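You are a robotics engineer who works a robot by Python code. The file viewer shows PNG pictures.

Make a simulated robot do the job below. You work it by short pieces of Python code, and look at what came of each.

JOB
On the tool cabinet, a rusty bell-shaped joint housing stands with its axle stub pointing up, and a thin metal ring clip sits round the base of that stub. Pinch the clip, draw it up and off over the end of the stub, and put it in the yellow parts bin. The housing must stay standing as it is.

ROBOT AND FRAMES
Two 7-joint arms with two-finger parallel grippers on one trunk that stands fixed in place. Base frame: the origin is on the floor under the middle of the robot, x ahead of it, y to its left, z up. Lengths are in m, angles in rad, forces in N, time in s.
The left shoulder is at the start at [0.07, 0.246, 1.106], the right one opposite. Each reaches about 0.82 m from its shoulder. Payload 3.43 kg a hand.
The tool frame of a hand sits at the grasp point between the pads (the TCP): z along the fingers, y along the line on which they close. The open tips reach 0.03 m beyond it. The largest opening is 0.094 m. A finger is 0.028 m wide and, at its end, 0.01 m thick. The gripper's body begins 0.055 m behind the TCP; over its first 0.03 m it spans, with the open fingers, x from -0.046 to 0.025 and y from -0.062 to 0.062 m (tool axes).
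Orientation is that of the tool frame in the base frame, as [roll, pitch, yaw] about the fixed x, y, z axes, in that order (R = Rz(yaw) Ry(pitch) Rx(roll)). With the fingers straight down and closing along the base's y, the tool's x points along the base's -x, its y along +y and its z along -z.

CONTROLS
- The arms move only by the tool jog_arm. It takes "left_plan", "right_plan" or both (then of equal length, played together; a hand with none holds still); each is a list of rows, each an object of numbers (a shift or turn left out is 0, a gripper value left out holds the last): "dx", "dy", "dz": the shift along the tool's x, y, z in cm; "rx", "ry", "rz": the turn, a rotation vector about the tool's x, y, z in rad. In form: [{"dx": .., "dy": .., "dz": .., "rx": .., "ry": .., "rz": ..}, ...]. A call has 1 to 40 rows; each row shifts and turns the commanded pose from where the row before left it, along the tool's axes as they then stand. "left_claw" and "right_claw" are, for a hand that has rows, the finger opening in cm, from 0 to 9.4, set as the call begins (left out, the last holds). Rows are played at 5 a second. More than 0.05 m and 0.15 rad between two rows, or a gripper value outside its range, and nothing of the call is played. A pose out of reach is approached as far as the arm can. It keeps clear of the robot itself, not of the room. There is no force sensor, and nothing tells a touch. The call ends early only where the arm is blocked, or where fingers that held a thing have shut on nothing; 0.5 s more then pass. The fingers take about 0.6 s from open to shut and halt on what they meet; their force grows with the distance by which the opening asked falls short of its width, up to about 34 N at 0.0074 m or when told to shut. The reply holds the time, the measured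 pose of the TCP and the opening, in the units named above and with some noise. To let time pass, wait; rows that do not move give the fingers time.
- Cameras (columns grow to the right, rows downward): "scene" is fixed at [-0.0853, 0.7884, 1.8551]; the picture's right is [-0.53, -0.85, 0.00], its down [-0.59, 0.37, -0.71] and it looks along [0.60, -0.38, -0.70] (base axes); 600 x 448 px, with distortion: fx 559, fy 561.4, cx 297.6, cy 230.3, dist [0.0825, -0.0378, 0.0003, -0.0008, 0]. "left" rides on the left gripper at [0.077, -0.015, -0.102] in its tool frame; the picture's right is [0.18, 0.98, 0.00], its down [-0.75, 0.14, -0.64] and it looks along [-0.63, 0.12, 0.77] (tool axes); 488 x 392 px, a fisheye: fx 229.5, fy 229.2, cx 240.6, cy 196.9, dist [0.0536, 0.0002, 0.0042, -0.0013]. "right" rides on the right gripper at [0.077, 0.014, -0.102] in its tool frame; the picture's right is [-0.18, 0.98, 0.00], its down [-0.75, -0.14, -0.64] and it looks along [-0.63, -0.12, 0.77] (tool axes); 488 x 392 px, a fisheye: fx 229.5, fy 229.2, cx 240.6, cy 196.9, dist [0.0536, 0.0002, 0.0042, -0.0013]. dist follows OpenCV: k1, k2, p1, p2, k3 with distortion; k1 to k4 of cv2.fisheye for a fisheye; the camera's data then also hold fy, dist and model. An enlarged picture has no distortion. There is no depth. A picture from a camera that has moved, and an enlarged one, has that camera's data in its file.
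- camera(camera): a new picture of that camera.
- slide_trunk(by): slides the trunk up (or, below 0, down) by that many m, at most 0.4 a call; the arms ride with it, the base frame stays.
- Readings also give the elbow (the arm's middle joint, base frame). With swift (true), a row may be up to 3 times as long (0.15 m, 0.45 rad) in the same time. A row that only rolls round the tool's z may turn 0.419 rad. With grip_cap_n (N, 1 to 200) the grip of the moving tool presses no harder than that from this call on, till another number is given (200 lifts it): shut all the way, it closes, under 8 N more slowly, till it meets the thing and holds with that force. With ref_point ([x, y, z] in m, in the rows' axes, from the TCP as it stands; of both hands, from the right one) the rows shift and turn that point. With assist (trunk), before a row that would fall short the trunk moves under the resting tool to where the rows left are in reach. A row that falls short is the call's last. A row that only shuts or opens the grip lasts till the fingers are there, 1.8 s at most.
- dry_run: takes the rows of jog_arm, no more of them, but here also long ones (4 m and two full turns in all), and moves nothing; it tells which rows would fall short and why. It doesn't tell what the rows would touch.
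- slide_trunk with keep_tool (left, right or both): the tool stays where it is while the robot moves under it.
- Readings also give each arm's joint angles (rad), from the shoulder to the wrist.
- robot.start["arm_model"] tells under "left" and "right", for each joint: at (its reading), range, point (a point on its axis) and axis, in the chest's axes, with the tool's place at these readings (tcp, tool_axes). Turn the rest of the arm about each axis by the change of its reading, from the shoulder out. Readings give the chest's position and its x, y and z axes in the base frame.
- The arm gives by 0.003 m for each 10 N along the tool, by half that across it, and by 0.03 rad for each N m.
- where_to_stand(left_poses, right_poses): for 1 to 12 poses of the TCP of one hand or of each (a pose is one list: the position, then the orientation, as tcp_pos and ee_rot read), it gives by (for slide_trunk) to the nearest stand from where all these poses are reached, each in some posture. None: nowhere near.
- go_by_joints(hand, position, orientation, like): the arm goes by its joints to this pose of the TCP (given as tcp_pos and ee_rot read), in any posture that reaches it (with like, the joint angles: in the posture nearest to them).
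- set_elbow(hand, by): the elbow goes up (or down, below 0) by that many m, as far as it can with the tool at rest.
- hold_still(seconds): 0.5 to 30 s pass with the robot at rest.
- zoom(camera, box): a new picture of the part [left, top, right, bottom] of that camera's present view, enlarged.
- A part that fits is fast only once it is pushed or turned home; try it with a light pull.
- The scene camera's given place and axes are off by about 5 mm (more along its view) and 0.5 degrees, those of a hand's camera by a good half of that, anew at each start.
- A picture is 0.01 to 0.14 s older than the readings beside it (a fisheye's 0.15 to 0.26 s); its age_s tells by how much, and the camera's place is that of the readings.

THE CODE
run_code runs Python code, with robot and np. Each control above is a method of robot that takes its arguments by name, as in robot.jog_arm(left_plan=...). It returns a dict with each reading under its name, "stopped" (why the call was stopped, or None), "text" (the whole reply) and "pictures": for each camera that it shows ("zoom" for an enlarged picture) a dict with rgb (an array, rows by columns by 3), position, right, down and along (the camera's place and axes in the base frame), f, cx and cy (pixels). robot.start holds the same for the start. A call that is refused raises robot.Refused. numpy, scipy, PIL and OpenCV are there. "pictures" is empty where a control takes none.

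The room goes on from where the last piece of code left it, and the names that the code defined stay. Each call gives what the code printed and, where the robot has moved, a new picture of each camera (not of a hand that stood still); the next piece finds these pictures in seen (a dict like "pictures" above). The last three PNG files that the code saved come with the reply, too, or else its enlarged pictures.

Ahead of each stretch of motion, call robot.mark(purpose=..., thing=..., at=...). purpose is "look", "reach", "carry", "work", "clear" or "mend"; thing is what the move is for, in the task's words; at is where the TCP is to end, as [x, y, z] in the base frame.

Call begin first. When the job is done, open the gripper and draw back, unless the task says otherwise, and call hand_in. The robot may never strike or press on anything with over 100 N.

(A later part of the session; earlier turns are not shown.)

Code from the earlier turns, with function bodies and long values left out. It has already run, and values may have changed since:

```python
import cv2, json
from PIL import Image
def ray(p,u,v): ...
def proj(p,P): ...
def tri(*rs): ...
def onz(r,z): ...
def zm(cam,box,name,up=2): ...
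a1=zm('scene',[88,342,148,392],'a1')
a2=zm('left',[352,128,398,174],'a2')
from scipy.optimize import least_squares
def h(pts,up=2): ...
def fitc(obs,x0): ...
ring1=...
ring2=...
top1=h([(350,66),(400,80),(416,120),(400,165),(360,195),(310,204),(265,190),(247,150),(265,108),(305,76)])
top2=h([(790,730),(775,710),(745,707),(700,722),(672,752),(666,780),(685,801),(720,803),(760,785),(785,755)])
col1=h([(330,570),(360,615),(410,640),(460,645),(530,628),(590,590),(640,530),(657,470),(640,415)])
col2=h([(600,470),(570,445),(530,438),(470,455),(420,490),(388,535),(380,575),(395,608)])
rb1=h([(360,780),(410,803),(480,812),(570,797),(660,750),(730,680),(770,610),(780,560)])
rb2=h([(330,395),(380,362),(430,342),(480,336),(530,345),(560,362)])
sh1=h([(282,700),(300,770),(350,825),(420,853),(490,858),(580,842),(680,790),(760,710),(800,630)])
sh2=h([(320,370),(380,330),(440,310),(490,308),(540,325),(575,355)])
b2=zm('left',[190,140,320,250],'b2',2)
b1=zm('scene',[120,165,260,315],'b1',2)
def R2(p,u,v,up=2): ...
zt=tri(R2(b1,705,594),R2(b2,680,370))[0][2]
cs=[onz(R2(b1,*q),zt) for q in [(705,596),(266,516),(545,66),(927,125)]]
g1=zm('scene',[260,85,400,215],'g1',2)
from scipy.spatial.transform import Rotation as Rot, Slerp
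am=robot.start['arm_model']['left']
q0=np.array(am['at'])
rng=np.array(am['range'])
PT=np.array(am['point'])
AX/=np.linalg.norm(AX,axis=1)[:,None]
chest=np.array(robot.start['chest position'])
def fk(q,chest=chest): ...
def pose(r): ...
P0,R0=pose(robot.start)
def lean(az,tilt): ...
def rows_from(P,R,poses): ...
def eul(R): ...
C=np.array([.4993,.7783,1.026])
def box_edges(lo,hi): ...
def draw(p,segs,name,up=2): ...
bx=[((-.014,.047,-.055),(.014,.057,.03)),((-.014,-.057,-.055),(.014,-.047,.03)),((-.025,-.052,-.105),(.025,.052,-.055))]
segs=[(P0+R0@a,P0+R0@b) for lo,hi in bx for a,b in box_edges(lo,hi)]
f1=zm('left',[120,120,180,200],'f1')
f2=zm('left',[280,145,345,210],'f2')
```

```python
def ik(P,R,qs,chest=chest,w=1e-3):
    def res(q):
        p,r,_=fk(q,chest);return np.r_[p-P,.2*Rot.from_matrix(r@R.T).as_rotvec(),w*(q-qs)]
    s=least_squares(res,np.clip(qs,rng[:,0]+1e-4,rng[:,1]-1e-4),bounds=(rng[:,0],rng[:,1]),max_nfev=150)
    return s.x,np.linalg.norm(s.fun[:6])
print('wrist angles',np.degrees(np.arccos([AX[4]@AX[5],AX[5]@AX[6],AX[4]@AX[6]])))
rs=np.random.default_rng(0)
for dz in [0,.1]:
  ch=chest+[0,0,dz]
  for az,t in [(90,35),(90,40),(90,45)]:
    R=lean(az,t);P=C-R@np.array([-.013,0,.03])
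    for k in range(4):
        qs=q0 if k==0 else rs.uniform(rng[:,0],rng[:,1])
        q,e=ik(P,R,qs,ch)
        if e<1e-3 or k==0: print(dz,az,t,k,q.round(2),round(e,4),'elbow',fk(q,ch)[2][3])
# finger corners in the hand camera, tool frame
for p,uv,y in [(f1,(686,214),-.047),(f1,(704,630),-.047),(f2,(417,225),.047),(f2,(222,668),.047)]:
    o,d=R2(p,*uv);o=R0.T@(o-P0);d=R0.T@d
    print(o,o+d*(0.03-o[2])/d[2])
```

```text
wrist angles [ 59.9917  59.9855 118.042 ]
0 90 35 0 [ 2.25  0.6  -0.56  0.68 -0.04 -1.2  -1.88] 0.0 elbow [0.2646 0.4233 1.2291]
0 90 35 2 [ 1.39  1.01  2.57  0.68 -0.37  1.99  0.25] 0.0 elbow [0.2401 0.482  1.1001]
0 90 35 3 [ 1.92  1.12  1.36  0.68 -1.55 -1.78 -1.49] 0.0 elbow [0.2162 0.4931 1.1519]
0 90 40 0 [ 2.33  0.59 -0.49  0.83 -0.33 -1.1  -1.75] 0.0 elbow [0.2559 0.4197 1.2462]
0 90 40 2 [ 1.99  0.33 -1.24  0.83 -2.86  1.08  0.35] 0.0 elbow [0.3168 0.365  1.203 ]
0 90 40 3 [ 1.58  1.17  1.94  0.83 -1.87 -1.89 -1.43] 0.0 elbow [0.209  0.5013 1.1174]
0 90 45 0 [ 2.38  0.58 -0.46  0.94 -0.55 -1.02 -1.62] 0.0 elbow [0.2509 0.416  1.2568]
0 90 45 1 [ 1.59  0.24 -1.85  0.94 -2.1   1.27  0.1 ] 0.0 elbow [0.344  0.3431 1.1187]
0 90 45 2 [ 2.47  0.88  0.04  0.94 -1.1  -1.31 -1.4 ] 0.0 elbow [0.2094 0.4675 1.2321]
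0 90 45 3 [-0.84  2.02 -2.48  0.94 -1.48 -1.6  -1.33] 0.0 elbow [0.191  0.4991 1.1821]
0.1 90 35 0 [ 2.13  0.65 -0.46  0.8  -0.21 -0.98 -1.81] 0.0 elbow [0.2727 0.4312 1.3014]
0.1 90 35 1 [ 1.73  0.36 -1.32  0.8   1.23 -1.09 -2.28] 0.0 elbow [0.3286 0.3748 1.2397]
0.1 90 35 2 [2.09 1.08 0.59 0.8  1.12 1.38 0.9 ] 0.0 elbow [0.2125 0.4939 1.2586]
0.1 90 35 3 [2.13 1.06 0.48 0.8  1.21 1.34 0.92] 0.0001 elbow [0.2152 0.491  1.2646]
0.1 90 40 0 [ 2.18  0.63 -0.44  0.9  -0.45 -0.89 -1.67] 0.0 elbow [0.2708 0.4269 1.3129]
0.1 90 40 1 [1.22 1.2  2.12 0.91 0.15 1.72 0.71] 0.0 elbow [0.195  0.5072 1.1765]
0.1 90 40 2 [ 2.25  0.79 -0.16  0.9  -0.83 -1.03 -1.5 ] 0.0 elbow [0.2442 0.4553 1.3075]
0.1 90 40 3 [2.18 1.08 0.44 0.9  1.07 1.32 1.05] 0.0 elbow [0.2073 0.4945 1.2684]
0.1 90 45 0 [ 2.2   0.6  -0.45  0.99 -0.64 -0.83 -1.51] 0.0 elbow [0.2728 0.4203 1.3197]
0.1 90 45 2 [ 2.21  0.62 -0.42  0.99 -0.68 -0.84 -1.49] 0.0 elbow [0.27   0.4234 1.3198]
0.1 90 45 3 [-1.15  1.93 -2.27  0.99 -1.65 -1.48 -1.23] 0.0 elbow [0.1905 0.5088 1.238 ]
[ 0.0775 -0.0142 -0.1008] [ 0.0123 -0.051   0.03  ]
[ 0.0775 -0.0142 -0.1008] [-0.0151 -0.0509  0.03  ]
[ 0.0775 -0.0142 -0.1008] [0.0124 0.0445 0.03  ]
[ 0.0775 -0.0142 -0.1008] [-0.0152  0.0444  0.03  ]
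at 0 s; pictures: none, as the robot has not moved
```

```python
from scipy.optimize import minimize
BC=np.array([.7165,.5340,0]);bu=np.array([.699,-.715,0]);bu/=np.linalg.norm(bu);bv=np.array([-bu[1],bu[0],0])
def boxpts(lo,hi,st=.005):
    out=[]
    for a,b in box_edges(lo,hi):
        n=int(np.linalg.norm(a-b)/st)+2;out+=list(np.linspace(a,b,n))
    return np.array(out)
def cyl(r,z0,z1): return np.array([[r*np.cos(a),r*np.sin(a),z] for a in np.linspace(0,2*np.pi,24,endpoint=False) for z in np.arange(z0,z1+1e-6,.005)])
def handpts(w):
    return np.vstack([boxpts((-.014,w/2,-.065),(.014,w/2+.015,.03)),boxpts((-.014,-w/2-.015,-.065),(.014,-w/2,.03)),boxpts((-.025,-.049,-.095),(.025,.049,-.055)),
      boxpts((-.046,-.035,-.115),(-.025,.035,-.055)),cyl(.037,-.135,-.095),cyl(.05,-.21,-.14),boxpts((.06,-.04,-.135),(.105,.005,-.088))])
HP=handpts(.055)
def bin_sd(Pw):
    q=np.stack([(Pw-BC)@bu,(Pw-BC)@bv,Pw[:,2]],1)
    ds=[]
    for lo,hi in [((-.115,-.073,.96),(.115,-.068,1.092)),((-.115,.068,.96),(.115,.073,1.092)),((-.115,-.073,.96),(-.110,.073,1.092)),((.110,-.073,.96),(.115,.073,1.092))]:
        lo=np.array(lo);hi=np.array(hi);d=np.abs(q-(lo+hi)/2)-(hi-lo)/2
        ds.append((np.linalg.norm(np.maximum(d,0),axis=1)+np.minimum(d.max(1),0)).min())
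    return np.array(ds)
def ringpts(tg):
    Rg=lean(90,tg)
    w=np.vstack([cyl(.021,-.0015,.0085),boxpts((-.006,-.03,-.0015),(.017,-.021,.009))])
    return w@Rg+np.array([-.013,0,.03])
RP=ringpts(40)
res=[]
for az in [14,24,34,44,54,64]:
  for t in [25,30,35,40,45]:
    R=lean(az,t);best=None
    for u in np.arange(-.07,.06,.01):
      for v in np.arange(-.01,.045,.005):
        c=BC+bu*u+bv*v
        W=c+R@np.array([.013,0,-.22])
        if np.hypot(W[0]-.07,W[1]-.246)>.615: continue
        A=(np.vstack([HP,RP])-[-.013,0,.03])@R.T+c
        z=1.11
        while z>.978 and bin_sd(A+[0,0,z-.005]).min()>.008: z-=.005
        if best is None or z<best[0]: best=(round(z,3),round(u,3),round(v,3),round(np.hypot(W[0]-.07,W[1]-.246),3))
    print(az,t,None if best is None else list(map(float,best)))
```

```text
14 25 [1.04, -0.05, -0.01, 0.604]
14 30 [1.045, -0.05, -0.01, 0.587]
14 35 [1.05, -0.04, -0.01, 0.573]
14 40 [1.06, -0.05, -0.01, 0.556]
14 45 [1.065, -0.05, -0.01, 0.541]
24 25 [1.04, -0.05, -0.01, 0.601]
24 30 [1.045, -0.05, -0.01, 0.584]
24 35 [1.05, -0.05, -0.01, 0.567]
24 40 [1.055, -0.04, 0.025, 0.588]
24 45 [1.065, -0.05, -0.01, 0.536]
34 25 [1.04, -0.05, -0.01, 0.602]
34 30 [1.035, -0.05, 0.02, 0.613]
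34 35 [1.035, -0.04, 0.03, 0.609]
34 40 [1.045, -0.05, 0.03, 0.59]
34 45 [1.055, -0.05, -0.01, 0.537]
44 25 [1.04, -0.05, -0.01, 0.605]
44 30 [1.035, -0.05, 0.015, 0.612]
44 35 [1.02, -0.05, 0.035, 0.615]
44 40 [1.035, -0.05, 0.035, 0.6]
44 45 [1.05, -0.05, -0.01, 0.543]
54 25 [1.04, -0.05, -0.01, 0.611]
54 30 [1.045, -0.05, -0.01, 0.595]
54 35 [1.04, -0.05, 0.025, 0.614]
54 40 [1.045, -0.05, 0.03, 0.605]
54 45 [1.055, -0.05, -0.01, 0.555]
64 25 [1.105, -0.07, -0.01, 0.612]
64 30 [1.045, -0.05, -0.01, 0.606]
64 35 [1.05, -0.05, -0.01, 0.593]
64 40 [1.055, -0.05, 0.025, 0.614]
64 45 [1.065, -0.05, -0.01, 0.571]
at 0 s; pictures: none, as the robot has not moved
```

```python
def smooth(n):
    t=np.arange(1,n+1)/n;return .5*(3*t**2-2*t**3)+.5*t
def bez(Ps,Ra,Rb,n,rot_end=1.0):
    sl=Slerp([0,1],Rot.from_matrix([Ra,Rb]));out=[]
    for s in smooth(n):
        Q=[np.array(p,float) for p in Ps]
        while len(Q)>1: Q=[(1-s)*a+s*b for a,b in zip(Q[:-1],Q[1:])]
        out.append((Q[0],sl(min(1,s/rot_end)).as_matrix()))
    return out
C=np.array([.498,.782,1.026])
for tg in [35,40,45]:
    Rg=lean(90,tg);Pg=C-Rg@np.array([-.013,0,.03]);Pp=Pg-.07*Rg[:,2]
    path=bez([P0,Pp-.12*Rg[:,2]+[0,0,.03],Pp],R0,Rg,18)
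    Rb=lean(44,35);Pb=BC+bu*-.05+bv*.03+[0,0,1.03]-Rb@np.array([-.013,0,.03])
    full=path+[(Pg,Rg),(Pg+[0,0,.1],Rg),(Pb+[0,0,.1],Rb),(Pb,Rb)]
    r=robot.dry_run(left_plan=rows_from(P0,R0,full));print(tg,r['text'])
    q=q0.copy()
    if tg==40:
      for P,R in full:
        q,e=ik(P,R,q);print(P,q.round(2),round(e,4))
```

```text
35 left hand would fall short: row 20, 21, 22 (row 20: the arm is stretched; short by 0.023 m and 0.0 rad; another posture of the arm reaches the last pose; with assist the robot looks for a place from which the rows are in reach)
40 left hand would fall short: row 21, 22 (row 21: the arm is stretched; short by 0.07 m and 0.209 rad; another posture of the arm reaches the last pose; with assist the robot looks for a place from which the rows are in reach)
[0.4167 0.4531 1.3611] [ 2.88  0.19 -0.42  0.77  1.15 -2.81  0.69] 0.0
[0.4234 0.4696 1.3501] [ 2.84  0.22 -0.41  0.74  1.05 -2.76  0.57] 0.0
[0.4308 0.4884 1.3371] [ 2.8   0.26 -0.4   0.72  0.95 -2.71  0.42] 0.0
[0.4388 0.509  1.3226] [ 2.76  0.29 -0.38  0.68  0.83 -2.65  0.27] 0.0
[0.447  0.5307 1.3068] [ 2.71  0.33 -0.36  0.65  0.71 -2.57  0.09] 0.0
[0.455  0.5529 1.29  ] [ 2.66  0.36 -0.35  0.62  0.59 -2.49 -0.09] 0.0
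[0.4627 0.5749 1.2726] [ 2.61  0.39 -0.34  0.6   0.46 -2.39 -0.28] 0.0
[0.4699 0.5965 1.2547] [ 2.57  0.42 -0.34  0.6   0.34 -2.28 -0.47] 0.0
[0.4763 0.6171 1.2367] [ 2.54  0.44 -0.34  0.61  0.23 -2.16 -0.66] 0.0
[0.4819 0.6364 1.2188] [ 2.53  0.46 -0.34  0.63  0.12 -2.03 -0.83] 0.0
[0.4866 0.6542 1.2013] [ 2.51  0.48 -0.35  0.67  0.01 -1.91 -0.98] 0.0
[0.4904 0.6702 1.1845] [ 2.51  0.49 -0.35  0.72 -0.09 -1.78 -1.12] 0.0
[0.4933 0.6844 1.1686] [ 2.51  0.51 -0.35  0.77 -0.18 -1.66 -1.24] 0.0
[0.4954 0.6967 1.1539] [ 2.52  0.52 -0.36  0.82 -0.27 -1.55 -1.34] 0.0
[0.4967 0.7072 1.1405] [ 2.53  0.53 -0.37  0.87 -0.34 -1.45 -1.43] 0.0
[0.4975 0.7158 1.1288] [ 2.53  0.54 -0.37  0.91 -0.41 -1.37 -1.5 ] 0.0
[0.4979 0.7226 1.1188] [ 2.54  0.56 -0.38  0.95 -0.47 -1.29 -1.56] 0.0
[0.498  0.7277 1.111 ] [ 2.55  0.56 -0.38  0.98 -0.52 -1.24 -1.6 ] 0.0
[0.498  0.7727 1.0573] [ 2.37  0.68 -0.34  0.81 -0.52 -1.16 -1.68] 0.0
[0.498  0.7727 1.1573] [ 2.32  0.68 -0.22  0.46 -0.38 -1.48 -1.79] 0.0
[0.6983 0.5862 1.162 ] [ 2.05  0.44  0.13  0.19 -0.13 -1.41 -2.38] 0.0144
[0.6983 0.5862 1.062 ] [ 2.05  0.47  0.07  0.47 -0.22 -1.15 -2.37] 0.0
45 left hand would fall short: row 21, 22 (row 21: the arm is stretched; short by 0.058 m and 0.175 rad; another posture of the arm reaches the last pose; with assist the robot looks for a place from which the rows are in reach)
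at 0 s; pictures: scene
```

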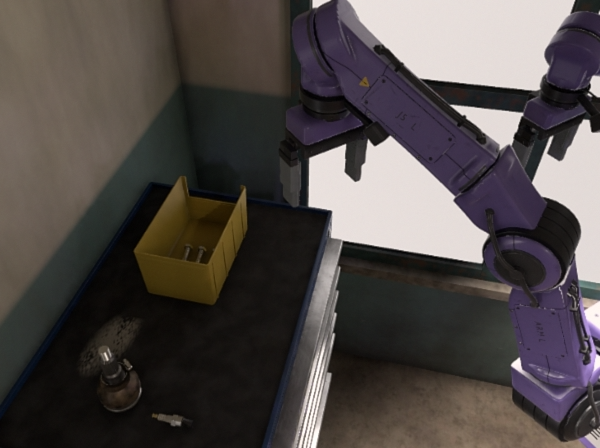

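```python
tg=42
Rg=lean(90,tg);Pg=C-Rg@np.array([-.013,0,.03]);Pp=Pg-.07*Rg[:,2]
for by in [.12,.15]:
  D=np.array([0,0,by])
  for az,t,u,v,z in [(44,35,-.05,.033,1.025),(44,38,-.05,.033,1.03),(44,40,-.05,.033,1.035),(44,42,-.05,.033,1.04),(44,35,-.05,.015,1.04),(34,30,-.05,0,1.04)]:
    Rb=lean(az,t);Pb=BC+bu*u+bv*v+[0,0,z]-Rb@np.array([-.013,0,.03])
    Pa=Pb+[0,0,1.115-z]
    full=[(P0,R0)]+bez([P0,Pp-.12*Rg[:,2]+[0,0,.03],Pp],R0,Rg,18)+[(Pg,Rg),(Pg+[0,0,.1],Rg),(Pa,Rb),(Pb,Rb)]
    full=[(P-D,R) for P,R in full]
    r=robot.dry_run(left_plan=rows_from(P0,R0,full));print(by,az,t,v,np.linalg.norm(Pb-.19*Rb[:,2]-[.07,.246,1.105+by]).round(3),r['text'])
Rb=lean(44,42);Pb=BC+bu*-.05+bv*.03+[0,0,1.04]-Rb@np.array([-.013,0,.03])
L=lambda P,R:list(map(float,P))+eul(R)
print(robot.where_to_stand(left_poses=[L(Pg,Rg),L(Pg+[0,0,.1],Rg),L(Pb,Rb),L(Pb+[0,0,.07],Rb)])['text'])
```

```text
0.12 44 35 0.033 0.613 every row is in reach
0.12 44 38 0.033 0.604 every row is in reach
0.12 44 40 0.033 0.598 every row is in reach
0.12 44 42 0.033 0.592 every row is in reach
0.12 44 35 0.015 0.596 every row is in reach
0.12 34 30 0 0.594 every row is in reach
0.15 44 35 0.033 0.614 every row is in reach
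0.15 44 38 0.033 0.605 every row is in reach
0.15 44 40 0.033 0.599 every row is in reach
0.15 44 42 0.033 0.594 every row is in reach
0.15 44 35 0.015 0.597 every row is in reach
0.15 34 30 0 0.594 every row is in reach
by: 0.1
at 0 s; pictures: scene
```

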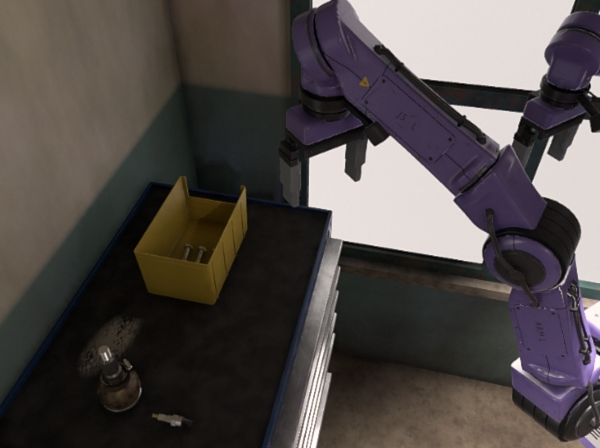

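```python
tg=40
Rg=lean(90,tg);Pg=C-Rg@np.array([-.013,0,.03]);Pp=Pg-.06*Rg[:,2]
robot.mark(purpose='reach',thing='ring clip',at=list(map(float,Pg)))
r=robot.slide_trunk(by=.12,keep_tool='left');print(r['text'])
P,R=pose(r)
rows=rows_from(P,R,bez([P,Pp-.12*Rg[:,2]+[0,0,.02],Pp],R,Rg,17))
d=robot.dry_run(left_plan=rows);print(d['text'])
if r['stopped'] is None and 'every row' in d['text']:
    r=robot.jog_arm(left_plan=rows,left_claw=6.6);print(r['text']);print(Pp,eul(Rg))
```

```text
time_s: 2.6
left_tcp_pos: [0.412, 0.4384, 1.3703]
left_ee_rot: [3.135, 0.01, 3.139]
left_gripper_width: 0.0941
left_joint angles: [2.96, -0.091, -0.691, 1.412, 0.85, -2.002, 0.0]
left_elbow: [0.1445, 0.2385, 1.5063]
right_tcp_pos: [0.3569, 0.0306, 1.3953]
right_ee_rot: [3.141, -0.001, 3.141]
right_gripper_width: 0.0941
right_joint angles: [2.499, 0.147, 1.529, 1.278, 1.522, 2.428, -2.81]
right_elbow: [0.2453, -0.2592, 1.4594]
trunk travel left (down, up): [-0.806, 0.034]
chest position: [0.0001, 0.0015, 1.2267]
chest axes: [[1.0, 0.0, -0.0001], [0.0, 1.0, -0.0002], [0.0001, 0.0002, 1.0]]
every row is in reach
time_s: 6.5
left_tcp_pos: [0.4961, 0.7329, 1.1029]
left_ee_rot: [3.14, -0.693, 1.574]
left_gripper_width: 0.0659
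left_joint angles: [2.211, 0.377, -0.724, 1.107, -0.063, -0.787, -1.829]
left_elbow: [0.2937, 0.3734, 1.3657]
right_tcp_pos: [0.357, 0.0309, 1.3954]
right_ee_rot: [3.141, -0.001, 3.141]
right_gripper_width: 0.0941
right_joint angles: [2.501, 0.147, 1.529, 1.276, 1.522, 2.429, -2.81]
right_elbow: [0.2453, -0.2592, 1.4594]
left joints allow a turn about the tool's z of: [1.745, -5.411]
trunk travel left (down, up): [-0.806, 0.034]
chest position: [0.0002, 0.0018, 1.2266]
chest axes: [[1.0, 0.0, -0.0002], [0.0, 1.0, -0.0004], [0.0002, 0.0004, 1.0]]
[0.498  0.7341 1.1033] [3.141592653589793, -0.6981317007977319, 1.5707963267948966]
at 7 s; pictures: scene, right, left
```

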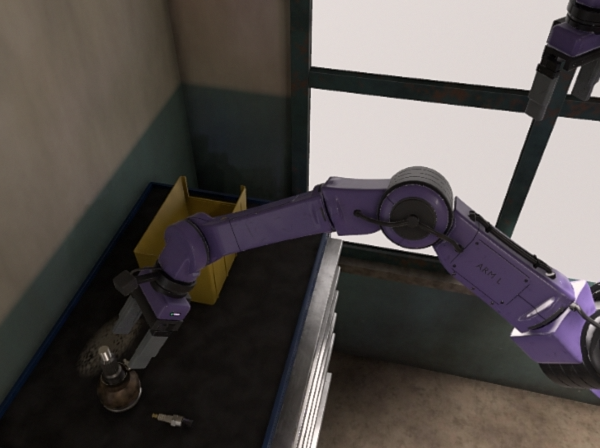

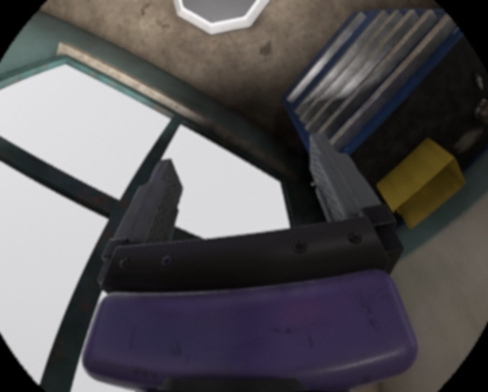

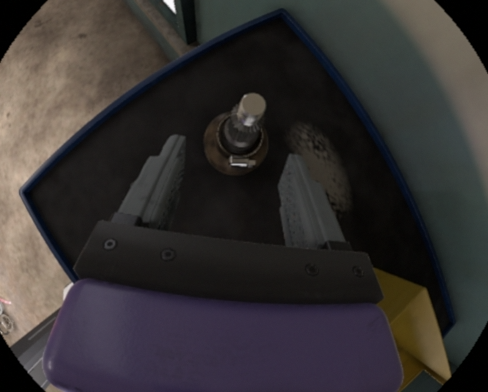

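```python
def zm2(cam,box,name,up=2):
    rr=robot.zoom(camera=cam,box=box);p=rr['pictures']['zoom']
    im=Image.fromarray(p['rgb']);im.resize((im.width*up,im.height*up),Image.BICUBIC).save(name+'.png')
    print(name,p['f'],p['position'],p['along'],rr.get('left_tcp_pos'),rr.get('left_ee_rot'))
    return p
r1=r;P1,R1=pose(r1)
c1=zm2('left',[195,90,280,180],'c1')
c2=zm2('left',[160,110,310,220],'c2')
c3=zm2('scene',[85,305,165,400],'c3')
```

```text
c1 1137.8 [0.4794 0.728  1.2287] [ 0.1193  0.0063 -0.9928] None None
c2 693.8 [0.4794 0.728  1.2287] [ 0.1193  0.0063 -0.9928] None None
c3 2668.6 [-0.0853  0.7884  1.8551] [ 0.6041 -0.379  -0.701 ] None None
at 7 s; pictures: c1.png, c2.png, c3.png
```

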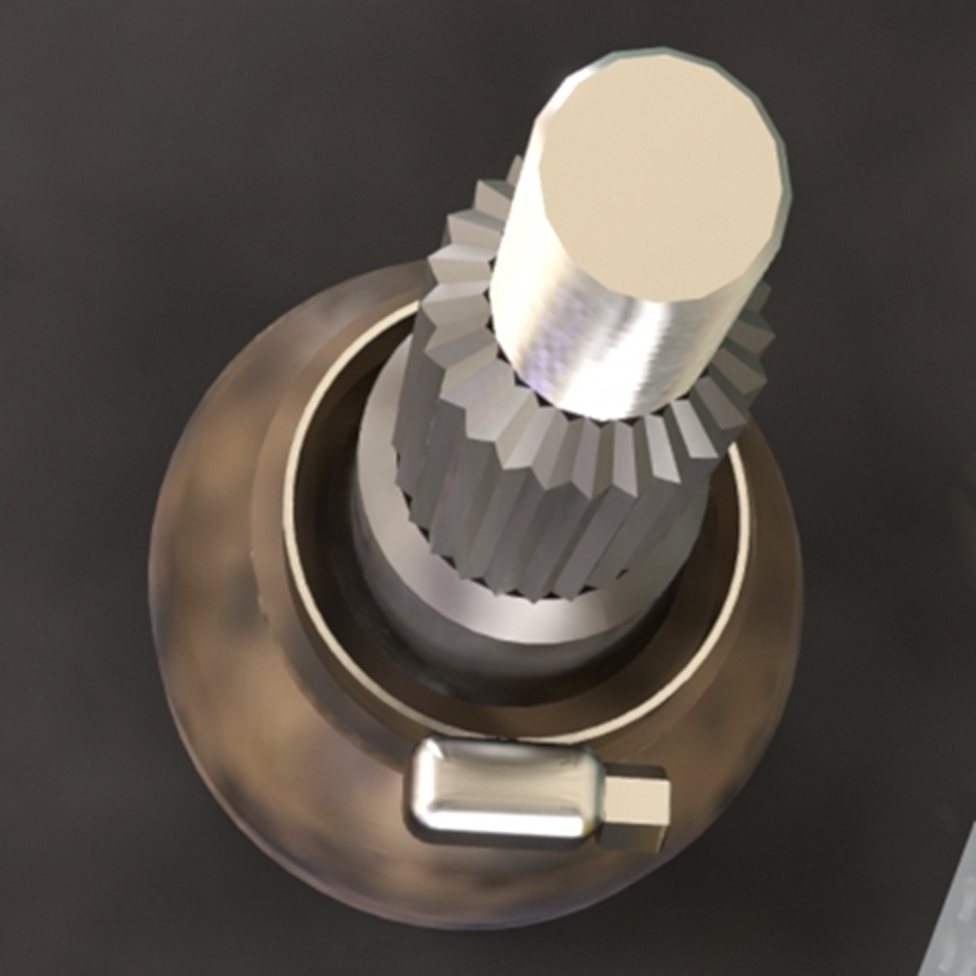

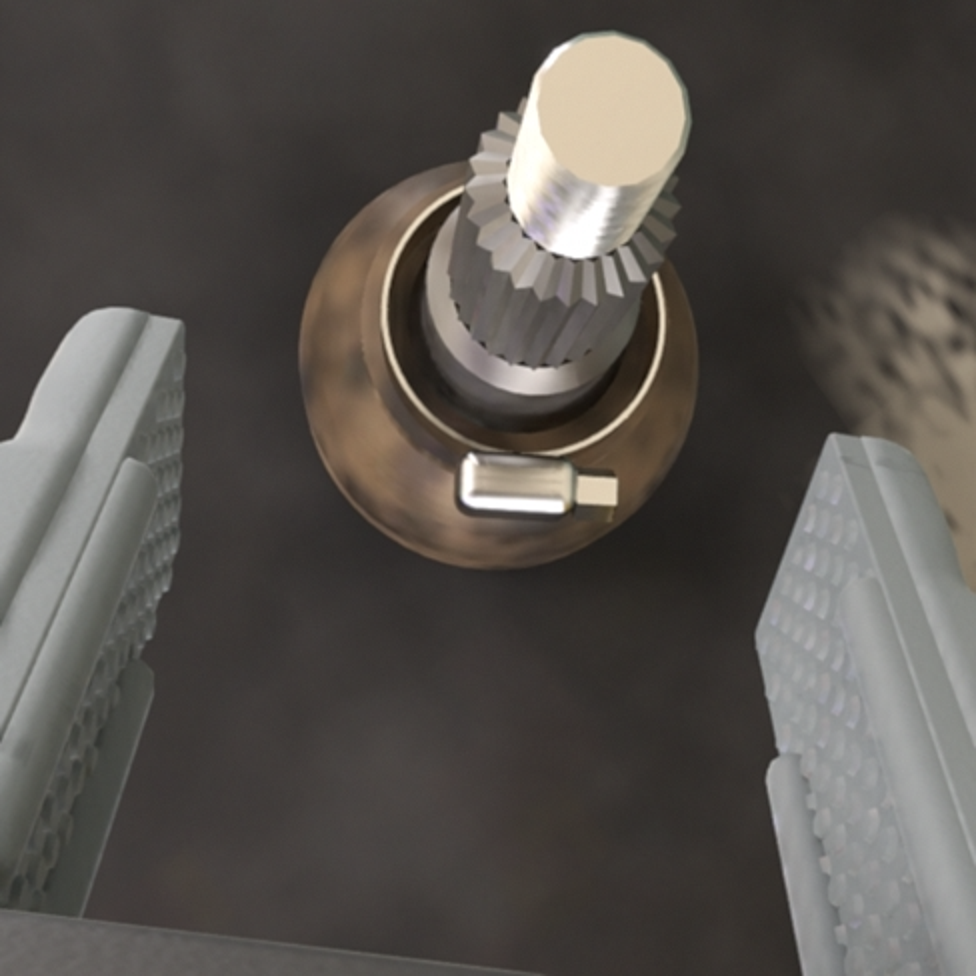

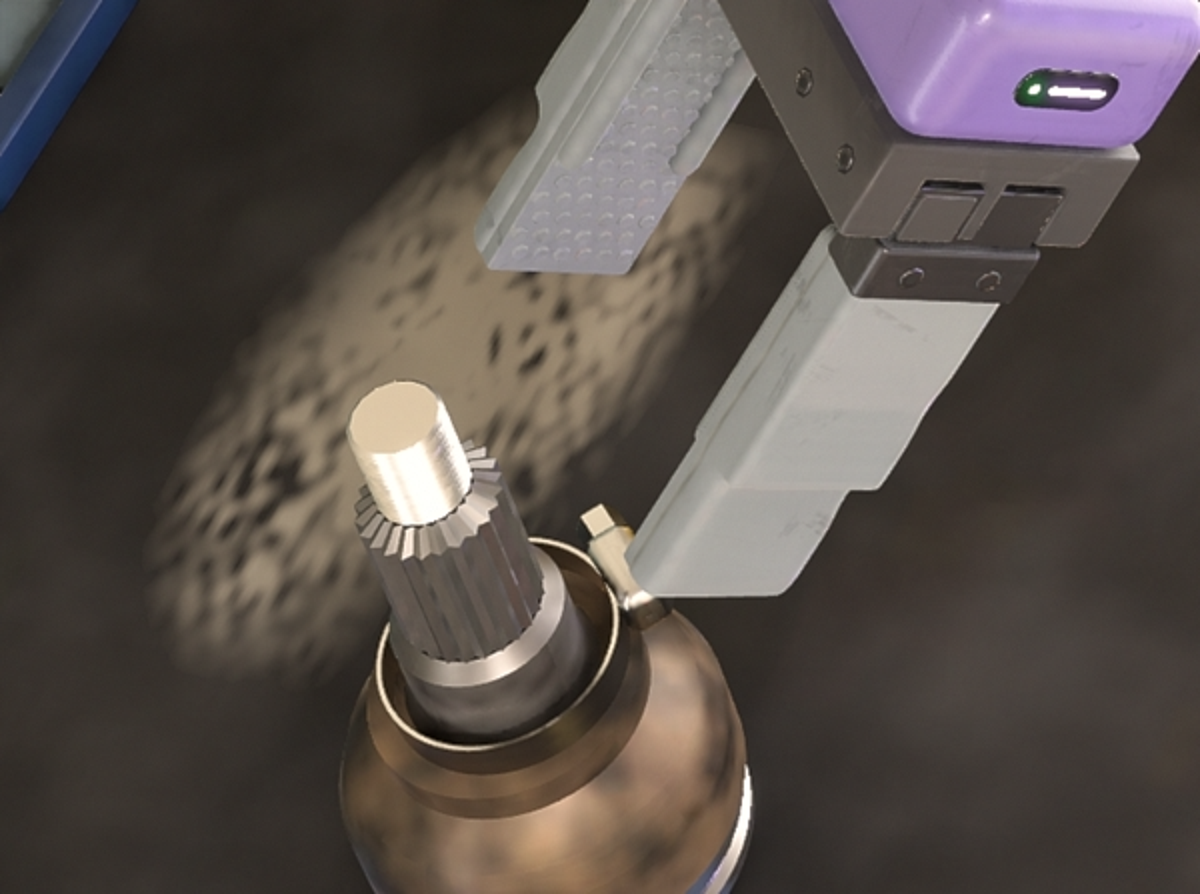

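```python
ring3=h([(415,306),(380,327),(345,356),(318,392),(299,435),(288,490),(289,535),(298,580),(317,622),(345,661),(380,693),(420,718),(455,731),(560,739),(600,732),(640,712),(680,679),(712,638),(733,592),(744,540),(743,495),(733,450)])
top3=h([(664,54),(711,66),(750,96),(775,138),(783,187),(772,234),(744,273),(703,297),(657,302),(610,289),(571,259),(546,217),(539,168),(550,121),(577,83),(618,59)])
col3=h([(390,358),(368,400),(358,450),(361,500),(380,555),(420,605),(470,633),(530,644),(590,637),(640,612),(680,570)])
rb4=h([(420,764),(450,775),(490,777),(535,766),(575,740),(610,700),(628,660)])
poses={'0':(P0,R0),'1':(P1,R1)}
circ={'ring':[(a1,'s',ring1),(a2,'0',ring2),(c1,'1',ring3)],'top':[(a1,'s',top1),(a2,'0',top2),(c1,'1',top3)],'col':[(a1,'s',col1),(a2,'0',col2),(c1,'1',col3)],'rb':[(a1,'s',rb1),(a2,'0',rb2)],'sh':[(a1,'s',sh1),(a2,'0',sh2)]}
# finger corners: picture, camera, pose, opening, sign x, sign y, pixel
fing=[(f1,'0','0',.094,1,-1,(686,214)),(f1,'0','0',.094,-1,-1,(704,630)),(f2,'0','0',.094,1,1,(417,225)),(f2,'0','0',.094,-1,1,(222,668)),
 (g1,'s','0',.094,1,-1,(776,666)),(g1,'s','0',.094,-1,-1,(700,596)),
 (c2,'1','1',.066,1,-1,(184,320)),(c2,'1','1',.066,-1,-1,(181,541)),(c2,'1','1',.066,1,1,(830,433)),(c2,'1','1',.066,-1,1,(754,637)),
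 (c3,'s','1',.066,1,1,(488,269)),(c3,'s','1',.066,-1,1,(627,275))]
def camadj(p,cam,x):
    q=dict(p)
    if cam=='s': dt=x[0:3];dR=Rot.from_rotvec(x[3:6]).as_matrix()
    else:
        P,R=poses[cam];i=40+6*int(cam);E=Rot.from_rotvec(x[i+3:i+6]).as_matrix()
        dt=P+x[i:i+3]+E@(p['position']-P+R@x[6:9])-p['position'];dR=E@Rot.from_rotvec(R@x[9:12]).as_matrix()
    q['position']=p['position']+dt
    for k in('right','down','along'): q[k]=dR@p[k]
    return q
def truepose(k,x):
    P,R=poses[k];i=40+6*int(k);return P+x[i:i+3],Rot.from_rotvec(x[i+3:i+6]).as_matrix()@R
def circles(x):
    return {'ring':x[12:16],'top':x[16:20],'col':np.r_[x[16:18],x[20:22]],'rb':np.r_[x[12:14],x[22],x[15]+.0004],'sh':np.r_[x[16:18],x[23:25]]}
def bares(x):
    out=list(x[0:3]/.005)+list(x[3:6]/.008)+list(x[6:9]/.003)+list(x[9:12]/.005)+list(x[25:28]/np.array([.0004,.0008,.0004]))+list(x[28:40])
    for k in poses:
        i=40+6*int(k);out+=list(x[i:i+3]/.0006)+list(x[i+3:i+6]/.002)
    cs=circles(x)
    for n,obs in circ.items():
        c=cs[n]
        for p,cam,pts in obs:
            q=camadj(p,cam,x);dist=np.linalg.norm(q['position']-c[:3])
            for u,v in pts:
                Pw=onz(ray(q,u,v),c[2]);out.append((np.hypot(*(Pw[:2]-c[:2]))-c[3])/(.00012+.0002*dist))
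    for p,cam,k,w,sx,sy,uv in fing:
        o,d=R2(camadj(p,cam,x),*uv);P,R=truepose(k,x)
        F=P+R@np.array([sx*(.014+x[25]),sy*(w/2+x[26]),.03+x[27]])
        out+=list(np.cross(F-o,d)/(.0003 if cam=='s' else .00015))
    return np.array(out)
def solve():
    x=np.zeros(40+6*len(poses));x[12:25]=[.499,.78,1.033,.02,.499,.78,1.104,.007,1.045,.015,1.024,1.023,.024]
    s=least_squares(bares,x,x_scale=.001);x=s.x
    sd=np.sqrt(np.diag(np.linalg.inv(s.jac.T@s.jac)))
    print('chi',np.sqrt(np.mean(s.fun**2)),'scene',x[:6],'hand',x[6:12],'fing',x[25:28],'poses',x[40:])
    for k,v in circles(x).items(): print(k,v)
    print('sd ring',sd[12:16]);return x
X=solve()
q=camadj(c1,'1',X);c=X[12:15]
for uv in [(410,740),(405,840),(600,845),(603,745),(668,767),(664,850),(606,777),(669,780),(430,833),(582,837)]: print(uv,onz(R2(q,*uv),c[2])-c)
g4=zm2('scene',[105,205,235,345],'g4')
```

```text
chi 1.676378891032334 scene [0.0016 0.003  0.003  0.0014 0.0058 0.0034] hand [ 0.0023  0.0052 -0.0011  0.0054 -0.0016  0.001 ] fing [-0.0003  0.0008 -0.0001] poses [ 0.0005  0.0005 -0.0002  0.0023  0.0017 -0.0002 -0.0005 -0.0005  0.0002
 -0.0016 -0.0028 -0.0009]
ring [0.499  0.7848 1.0299 0.0204]
top [0.4989 0.7855 1.1011 0.0072]
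col [0.4989 0.7855 1.0413 0.0148]
rb [0.499  0.7848 1.0212 0.0208]
sh [0.4989 0.7855 1.018  0.0236]
sd ring [0.0006 0.0007 0.0009 0.0001]
(410, 740) [-0.0066 -0.0214  0.    ]
(405, 840) [-0.0058 -0.0302  0.    ]
(600, 845) [ 0.0115 -0.0278  0.    ]
(603, 745) [ 0.0105 -0.019   0.    ]
(668, 767) [ 0.0165 -0.02    0.    ]
(664, 850) [ 0.0173 -0.0273  0.    ]
(606, 777) [ 0.0111 -0.0218  0.    ]
(669, 780) [ 0.0168 -0.0211  0.    ]
(430, 833) [-0.0037 -0.0292  0.    ]
(582, 837) [ 0.0098 -0.0274  0.    ]
g4 1799.0 [-0.0853  0.7884  1.8551] [ 0.6041 -0.379  -0.701 ] None None
at 7 s; pictures: g4.png
```

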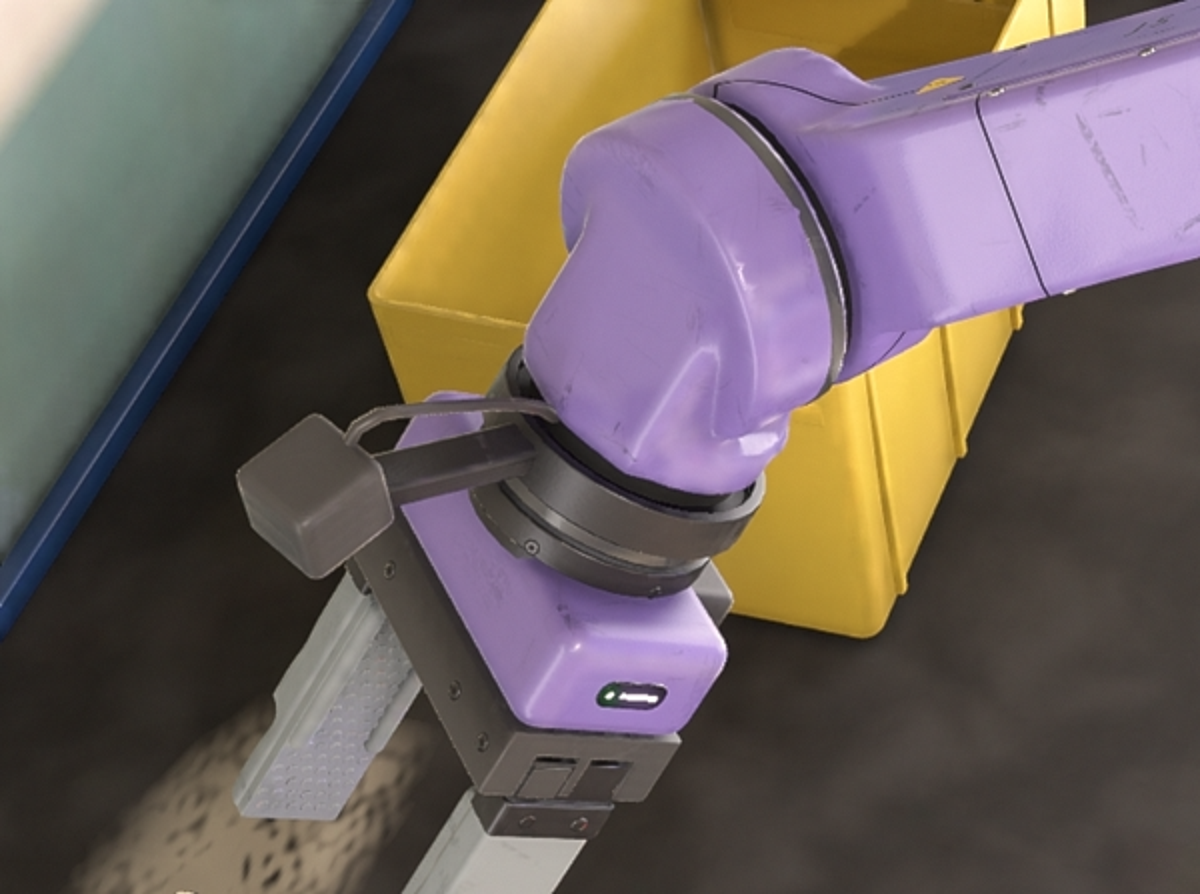

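```python
Pt,Rt=truepose('1',X)
Rg=lean(91,40)
Cg=np.array([.4990,.7843,1.0225])
Pg=Cg-Rg@np.array([-.014,0,.03])
rows=rows_from(Pt,Rt,bez([Pt,Pg],Rt,Rg,7))
robot.mark(purpose='reach',thing='ring clip',at=list(map(float,Pg)))
r2=robot.jog_arm(left_plan=rows,left_claw=5.6);print(r2['text']);print(Pg,eul(Rg))
d1=zm2('left',[170,120,310,240],'d1')
d2=zm2('scene',[85,330,160,405],'d2')
```

```text
time_s: 8.4
left_tcp_pos: [0.501, 0.779, 1.055]
left_ee_rot: [-3.136, -0.704, 1.58]
left_gripper_width: 0.0558
left_joint angles: [1.998, 0.545, -0.642, 0.817, -0.04, -0.829, -1.834]
left_elbow: [0.2984, 0.412, 1.3044]
right_tcp_pos: [0.357, 0.0306, 1.3954]
right_ee_rot: [3.141, -0.001, 3.141]
right_gripper_width: 0.0941
right_joint angles: [2.501, 0.147, 1.529, 1.276, 1.522, 2.429, -2.81]
right_elbow: [0.2453, -0.2592, 1.4594]
left joints allow a turn about the tool's z of: [1.396, -5.236]
trunk travel left (down, up): [-0.806, 0.034]
chest position: [0.0002, 0.0015, 1.2266]
chest axes: [[1.0, 0.0, -0.0001], [0.0, 1.0, -0.0002], [0.0001, 0.0002, 1.0]]
[0.4991 0.7757 1.0545] [3.141592653589793, -0.6981317007977316, 1.5882496193148403]
d1 754.1 [0.4853 0.7729 1.181 ] [ 0.1135  0.0156 -0.9935] None None
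d2 3381.5 [-0.0853  0.7884  1.8551] [ 0.6041 -0.379  -0.701 ] None None
at 8 s; pictures: scene, left, d1.png, d2.png
```

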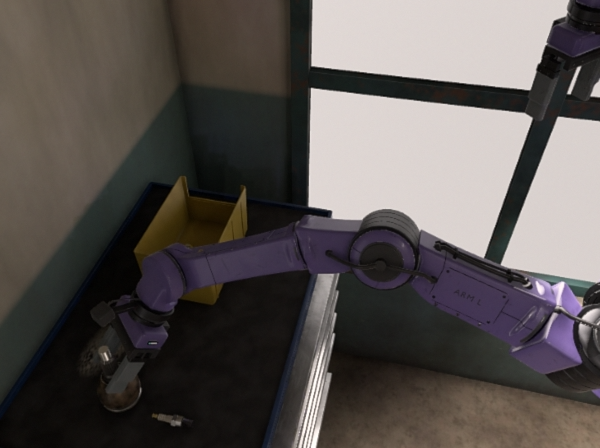

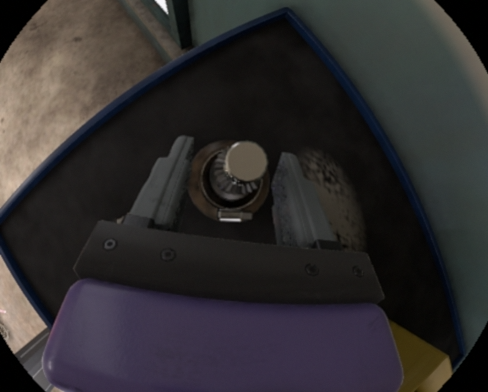

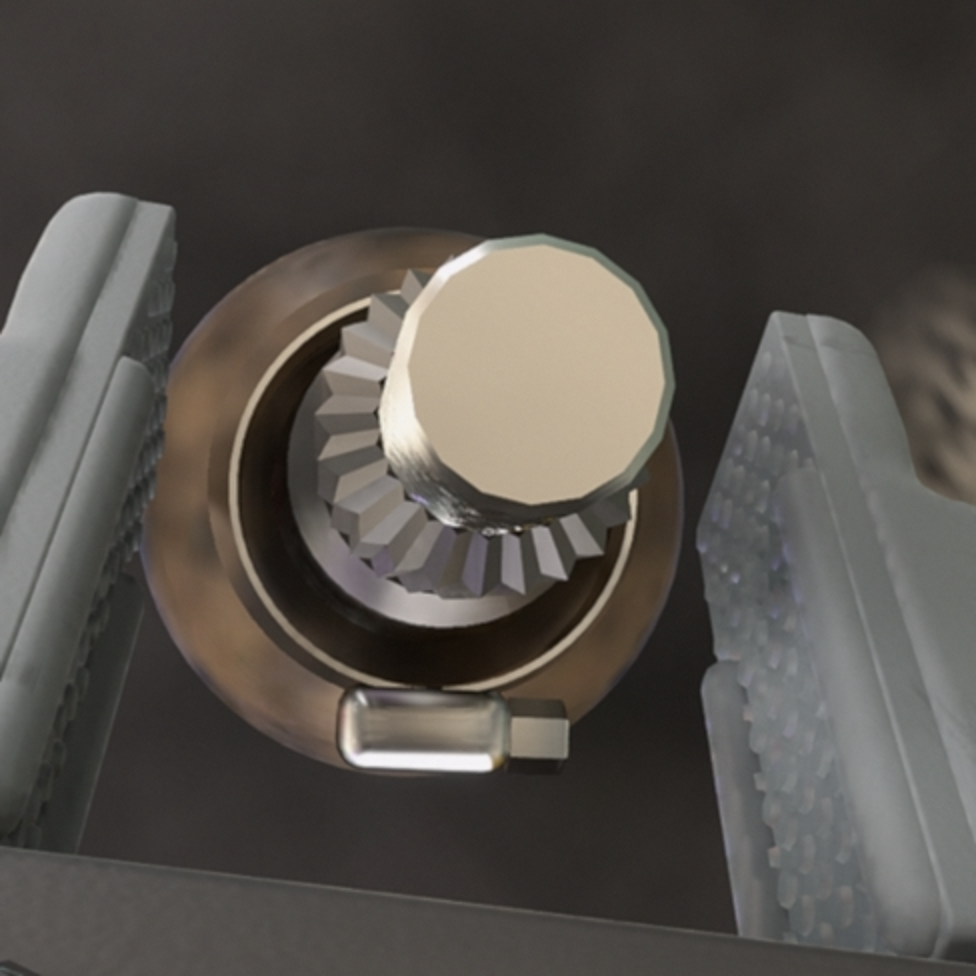

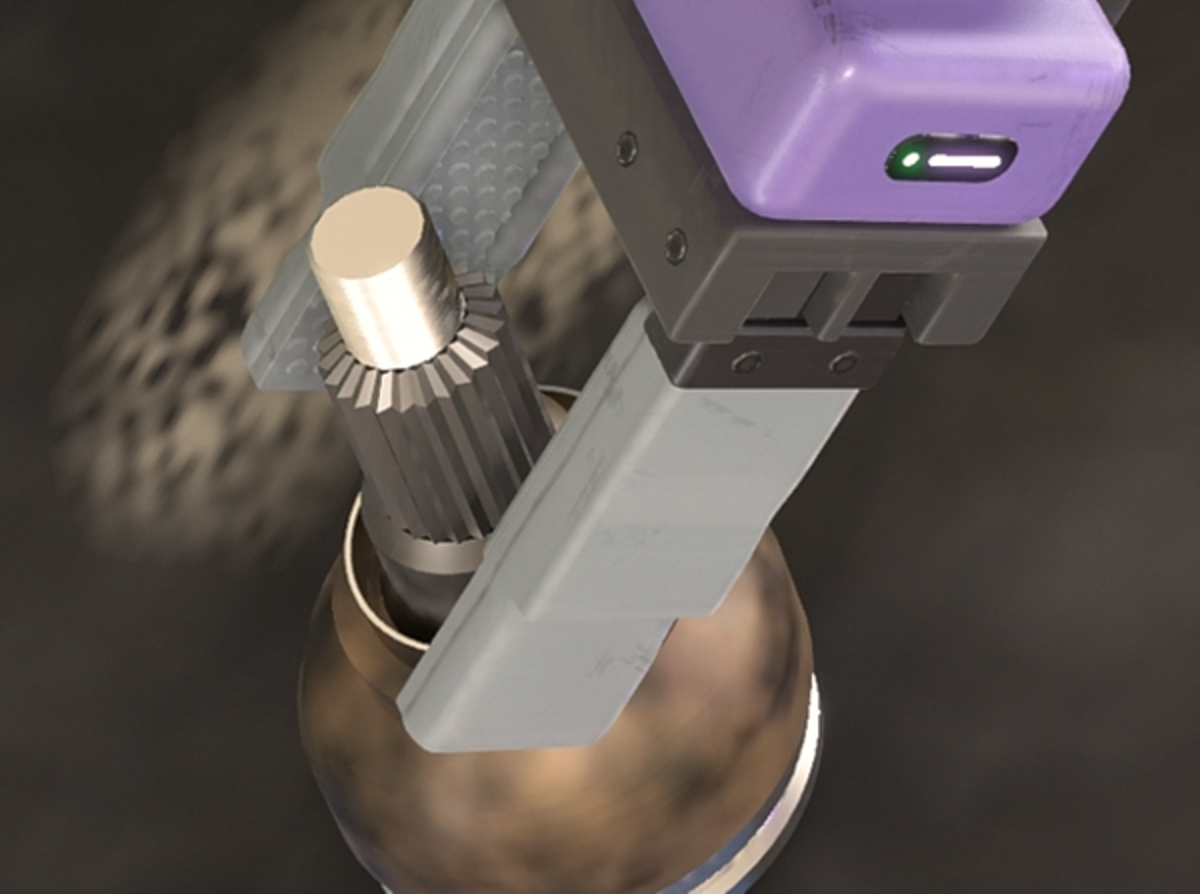

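```python
poses['2']=pose(r2)
ring4=h([(368,302),(330,320),(295,346),(265,382),(245,422),(234,475),(236,525),(250,572),(278,618),(310,650),(345,672),(375,682),(490,685),(530,668),(570,640),(600,605),(620,565),(632,520)])
top4=h([(540,246),(590,256),(631,285),(658,328),(666,379),(654,430),(623,471),(579,497),(528,505),(479,493),(439,462),(414,419),(408,369),(420,320),(450,279),(492,253)])
col4=h([(315,380),(297,415),(289,465),(295,520),(318,565),(355,603),(400,623),(440,628),(490,621),(530,602)])
circ['ring'].append((d1,'2',ring4));circ['top'].append((d1,'2',top4));circ['col'].append((d1,'2',col4))
fing+=[(d1,'2','2',.056,1,-1,(174,206)),(d1,'2','2',.056,1,1,(773,310)),(d1,'2','2',.056,-1,1,(695,531)),(d2,'s','2',.056,1,1,(256,389))]
X=solve()
Pt,Rt=truepose('2',X)
print(Pt,eul(Rt))
for sy in(-1,0,1): print('low corner rel ring top centre',Pt+Rt@np.array([-.014,sy*.028,.03])-X[12:15])
for i in range(3):
    rr=robot.camera(camera='left');print(rr['text'][:200],rr['pictures']['left']['position'],rr['pictures']['left']['along'])
```

```text
chi 1.6247040608429346 scene [-0.0005  0.0049  0.0035  0.0008  0.0042  0.0032] hand [ 0.002   0.0054 -0.0007  0.0046 -0.0012  0.0009] fing [-0.0003  0.0006 -0.0001] poses [ 0.0005  0.0006 -0.0002  0.0024  0.0008 -0.0003 -0.0001  0.0007  0.0003
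 -0.0025 -0.0023 -0.0007 -0.0004 -0.0014 -0.0002  0.0022 -0.0036  0.0001]
ring [0.4997 0.786  1.0292 0.0204]
top [0.4996 0.7869 1.1004 0.0072]
col [0.4996 0.7869 1.0404 0.0149]
rb [0.4997 0.786  1.0205 0.0208]
sh [0.4996 0.7869 1.0171 0.0236]
sd ring [0.0004 0.0005 0.0007 0.    ]
[0.5006 0.7776 1.0548] [-3.140728105867808, -0.7061805450246823, 1.5831570365142076]
low corner rel ring top centre [-0.0272  0.0001 -0.0063]
low corner rel ring top centre [ 0.0008  0.0005 -0.0063]
low corner rel ring top centre [ 0.0288  0.0008 -0.0063]
taken [0.4853 0.7729 1.181 ] [ 0.1135  0.0156 -0.9935]
taken [0.4853 0.7729 1.181 ] [ 0.1135  0.0156 -0.9935]
taken [0.4853 0.7729 1.181 ] [ 0.1135  0.0156 -0.9935]
at 8 s; pictures: none, as the robot has not moved
```

```python
dl=np.array([-.0006,-.0006,-.0011])
robot.mark(purpose='reach',thing='ring clip',at=list(map(float,Pt+dl)))
rows=rows_from(Pt,Rt,[(Pt+dl,Rt)])+[{'dx':0.0}]*4
r3=robot.jog_arm(left_plan=rows,left_claw=0,grip_cap_n=13);print(r3['text'])
e1=zm2('left',[170,120,310,240],'e1')
e2=zm2('scene',[85,330,160,405],'e2')
```

```text
time_s: 9.9
left_tcp_pos: [0.5008, 0.7776, 1.0527]
left_ee_rot: [-3.136, -0.704, 1.58]
left_gripper_width: 0.0412
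left_joint angles: [1.997, 0.545, -0.641, 0.82, -0.04, -0.827, -1.834]
left_elbow: [0.2984, 0.412, 1.3044]
right_tcp_pos: [0.357, 0.0306, 1.3954]
right_ee_rot: [3.141, -0.001, 3.141]
right_gripper_width: 0.0941
right_joint angles: [2.501, 0.147, 1.529, 1.276, 1.522, 2.429, -2.81]
right_elbow: [0.2453, -0.2592, 1.4594]
left joints allow a turn about the tool's z of: [1.396, -5.236]
trunk travel left (down, up): [-0.806, 0.034]
chest position: [0.0002, 0.0016, 1.2266]
chest axes: [[1.0, 0.0, -0.0001], [0.0, 1.0, -0.0002], [0.0001, 0.0002, 1.0]]
e1 754.1 [0.4856 0.7723 1.1805] [ 0.115   0.0175 -0.9932] None None
e2 3381.5 [-0.0853  0.7884  1.8551] [ 0.6041 -0.379  -0.701 ] None None
at 10 s; pictures: scene, left, e1.png, e2.png
```

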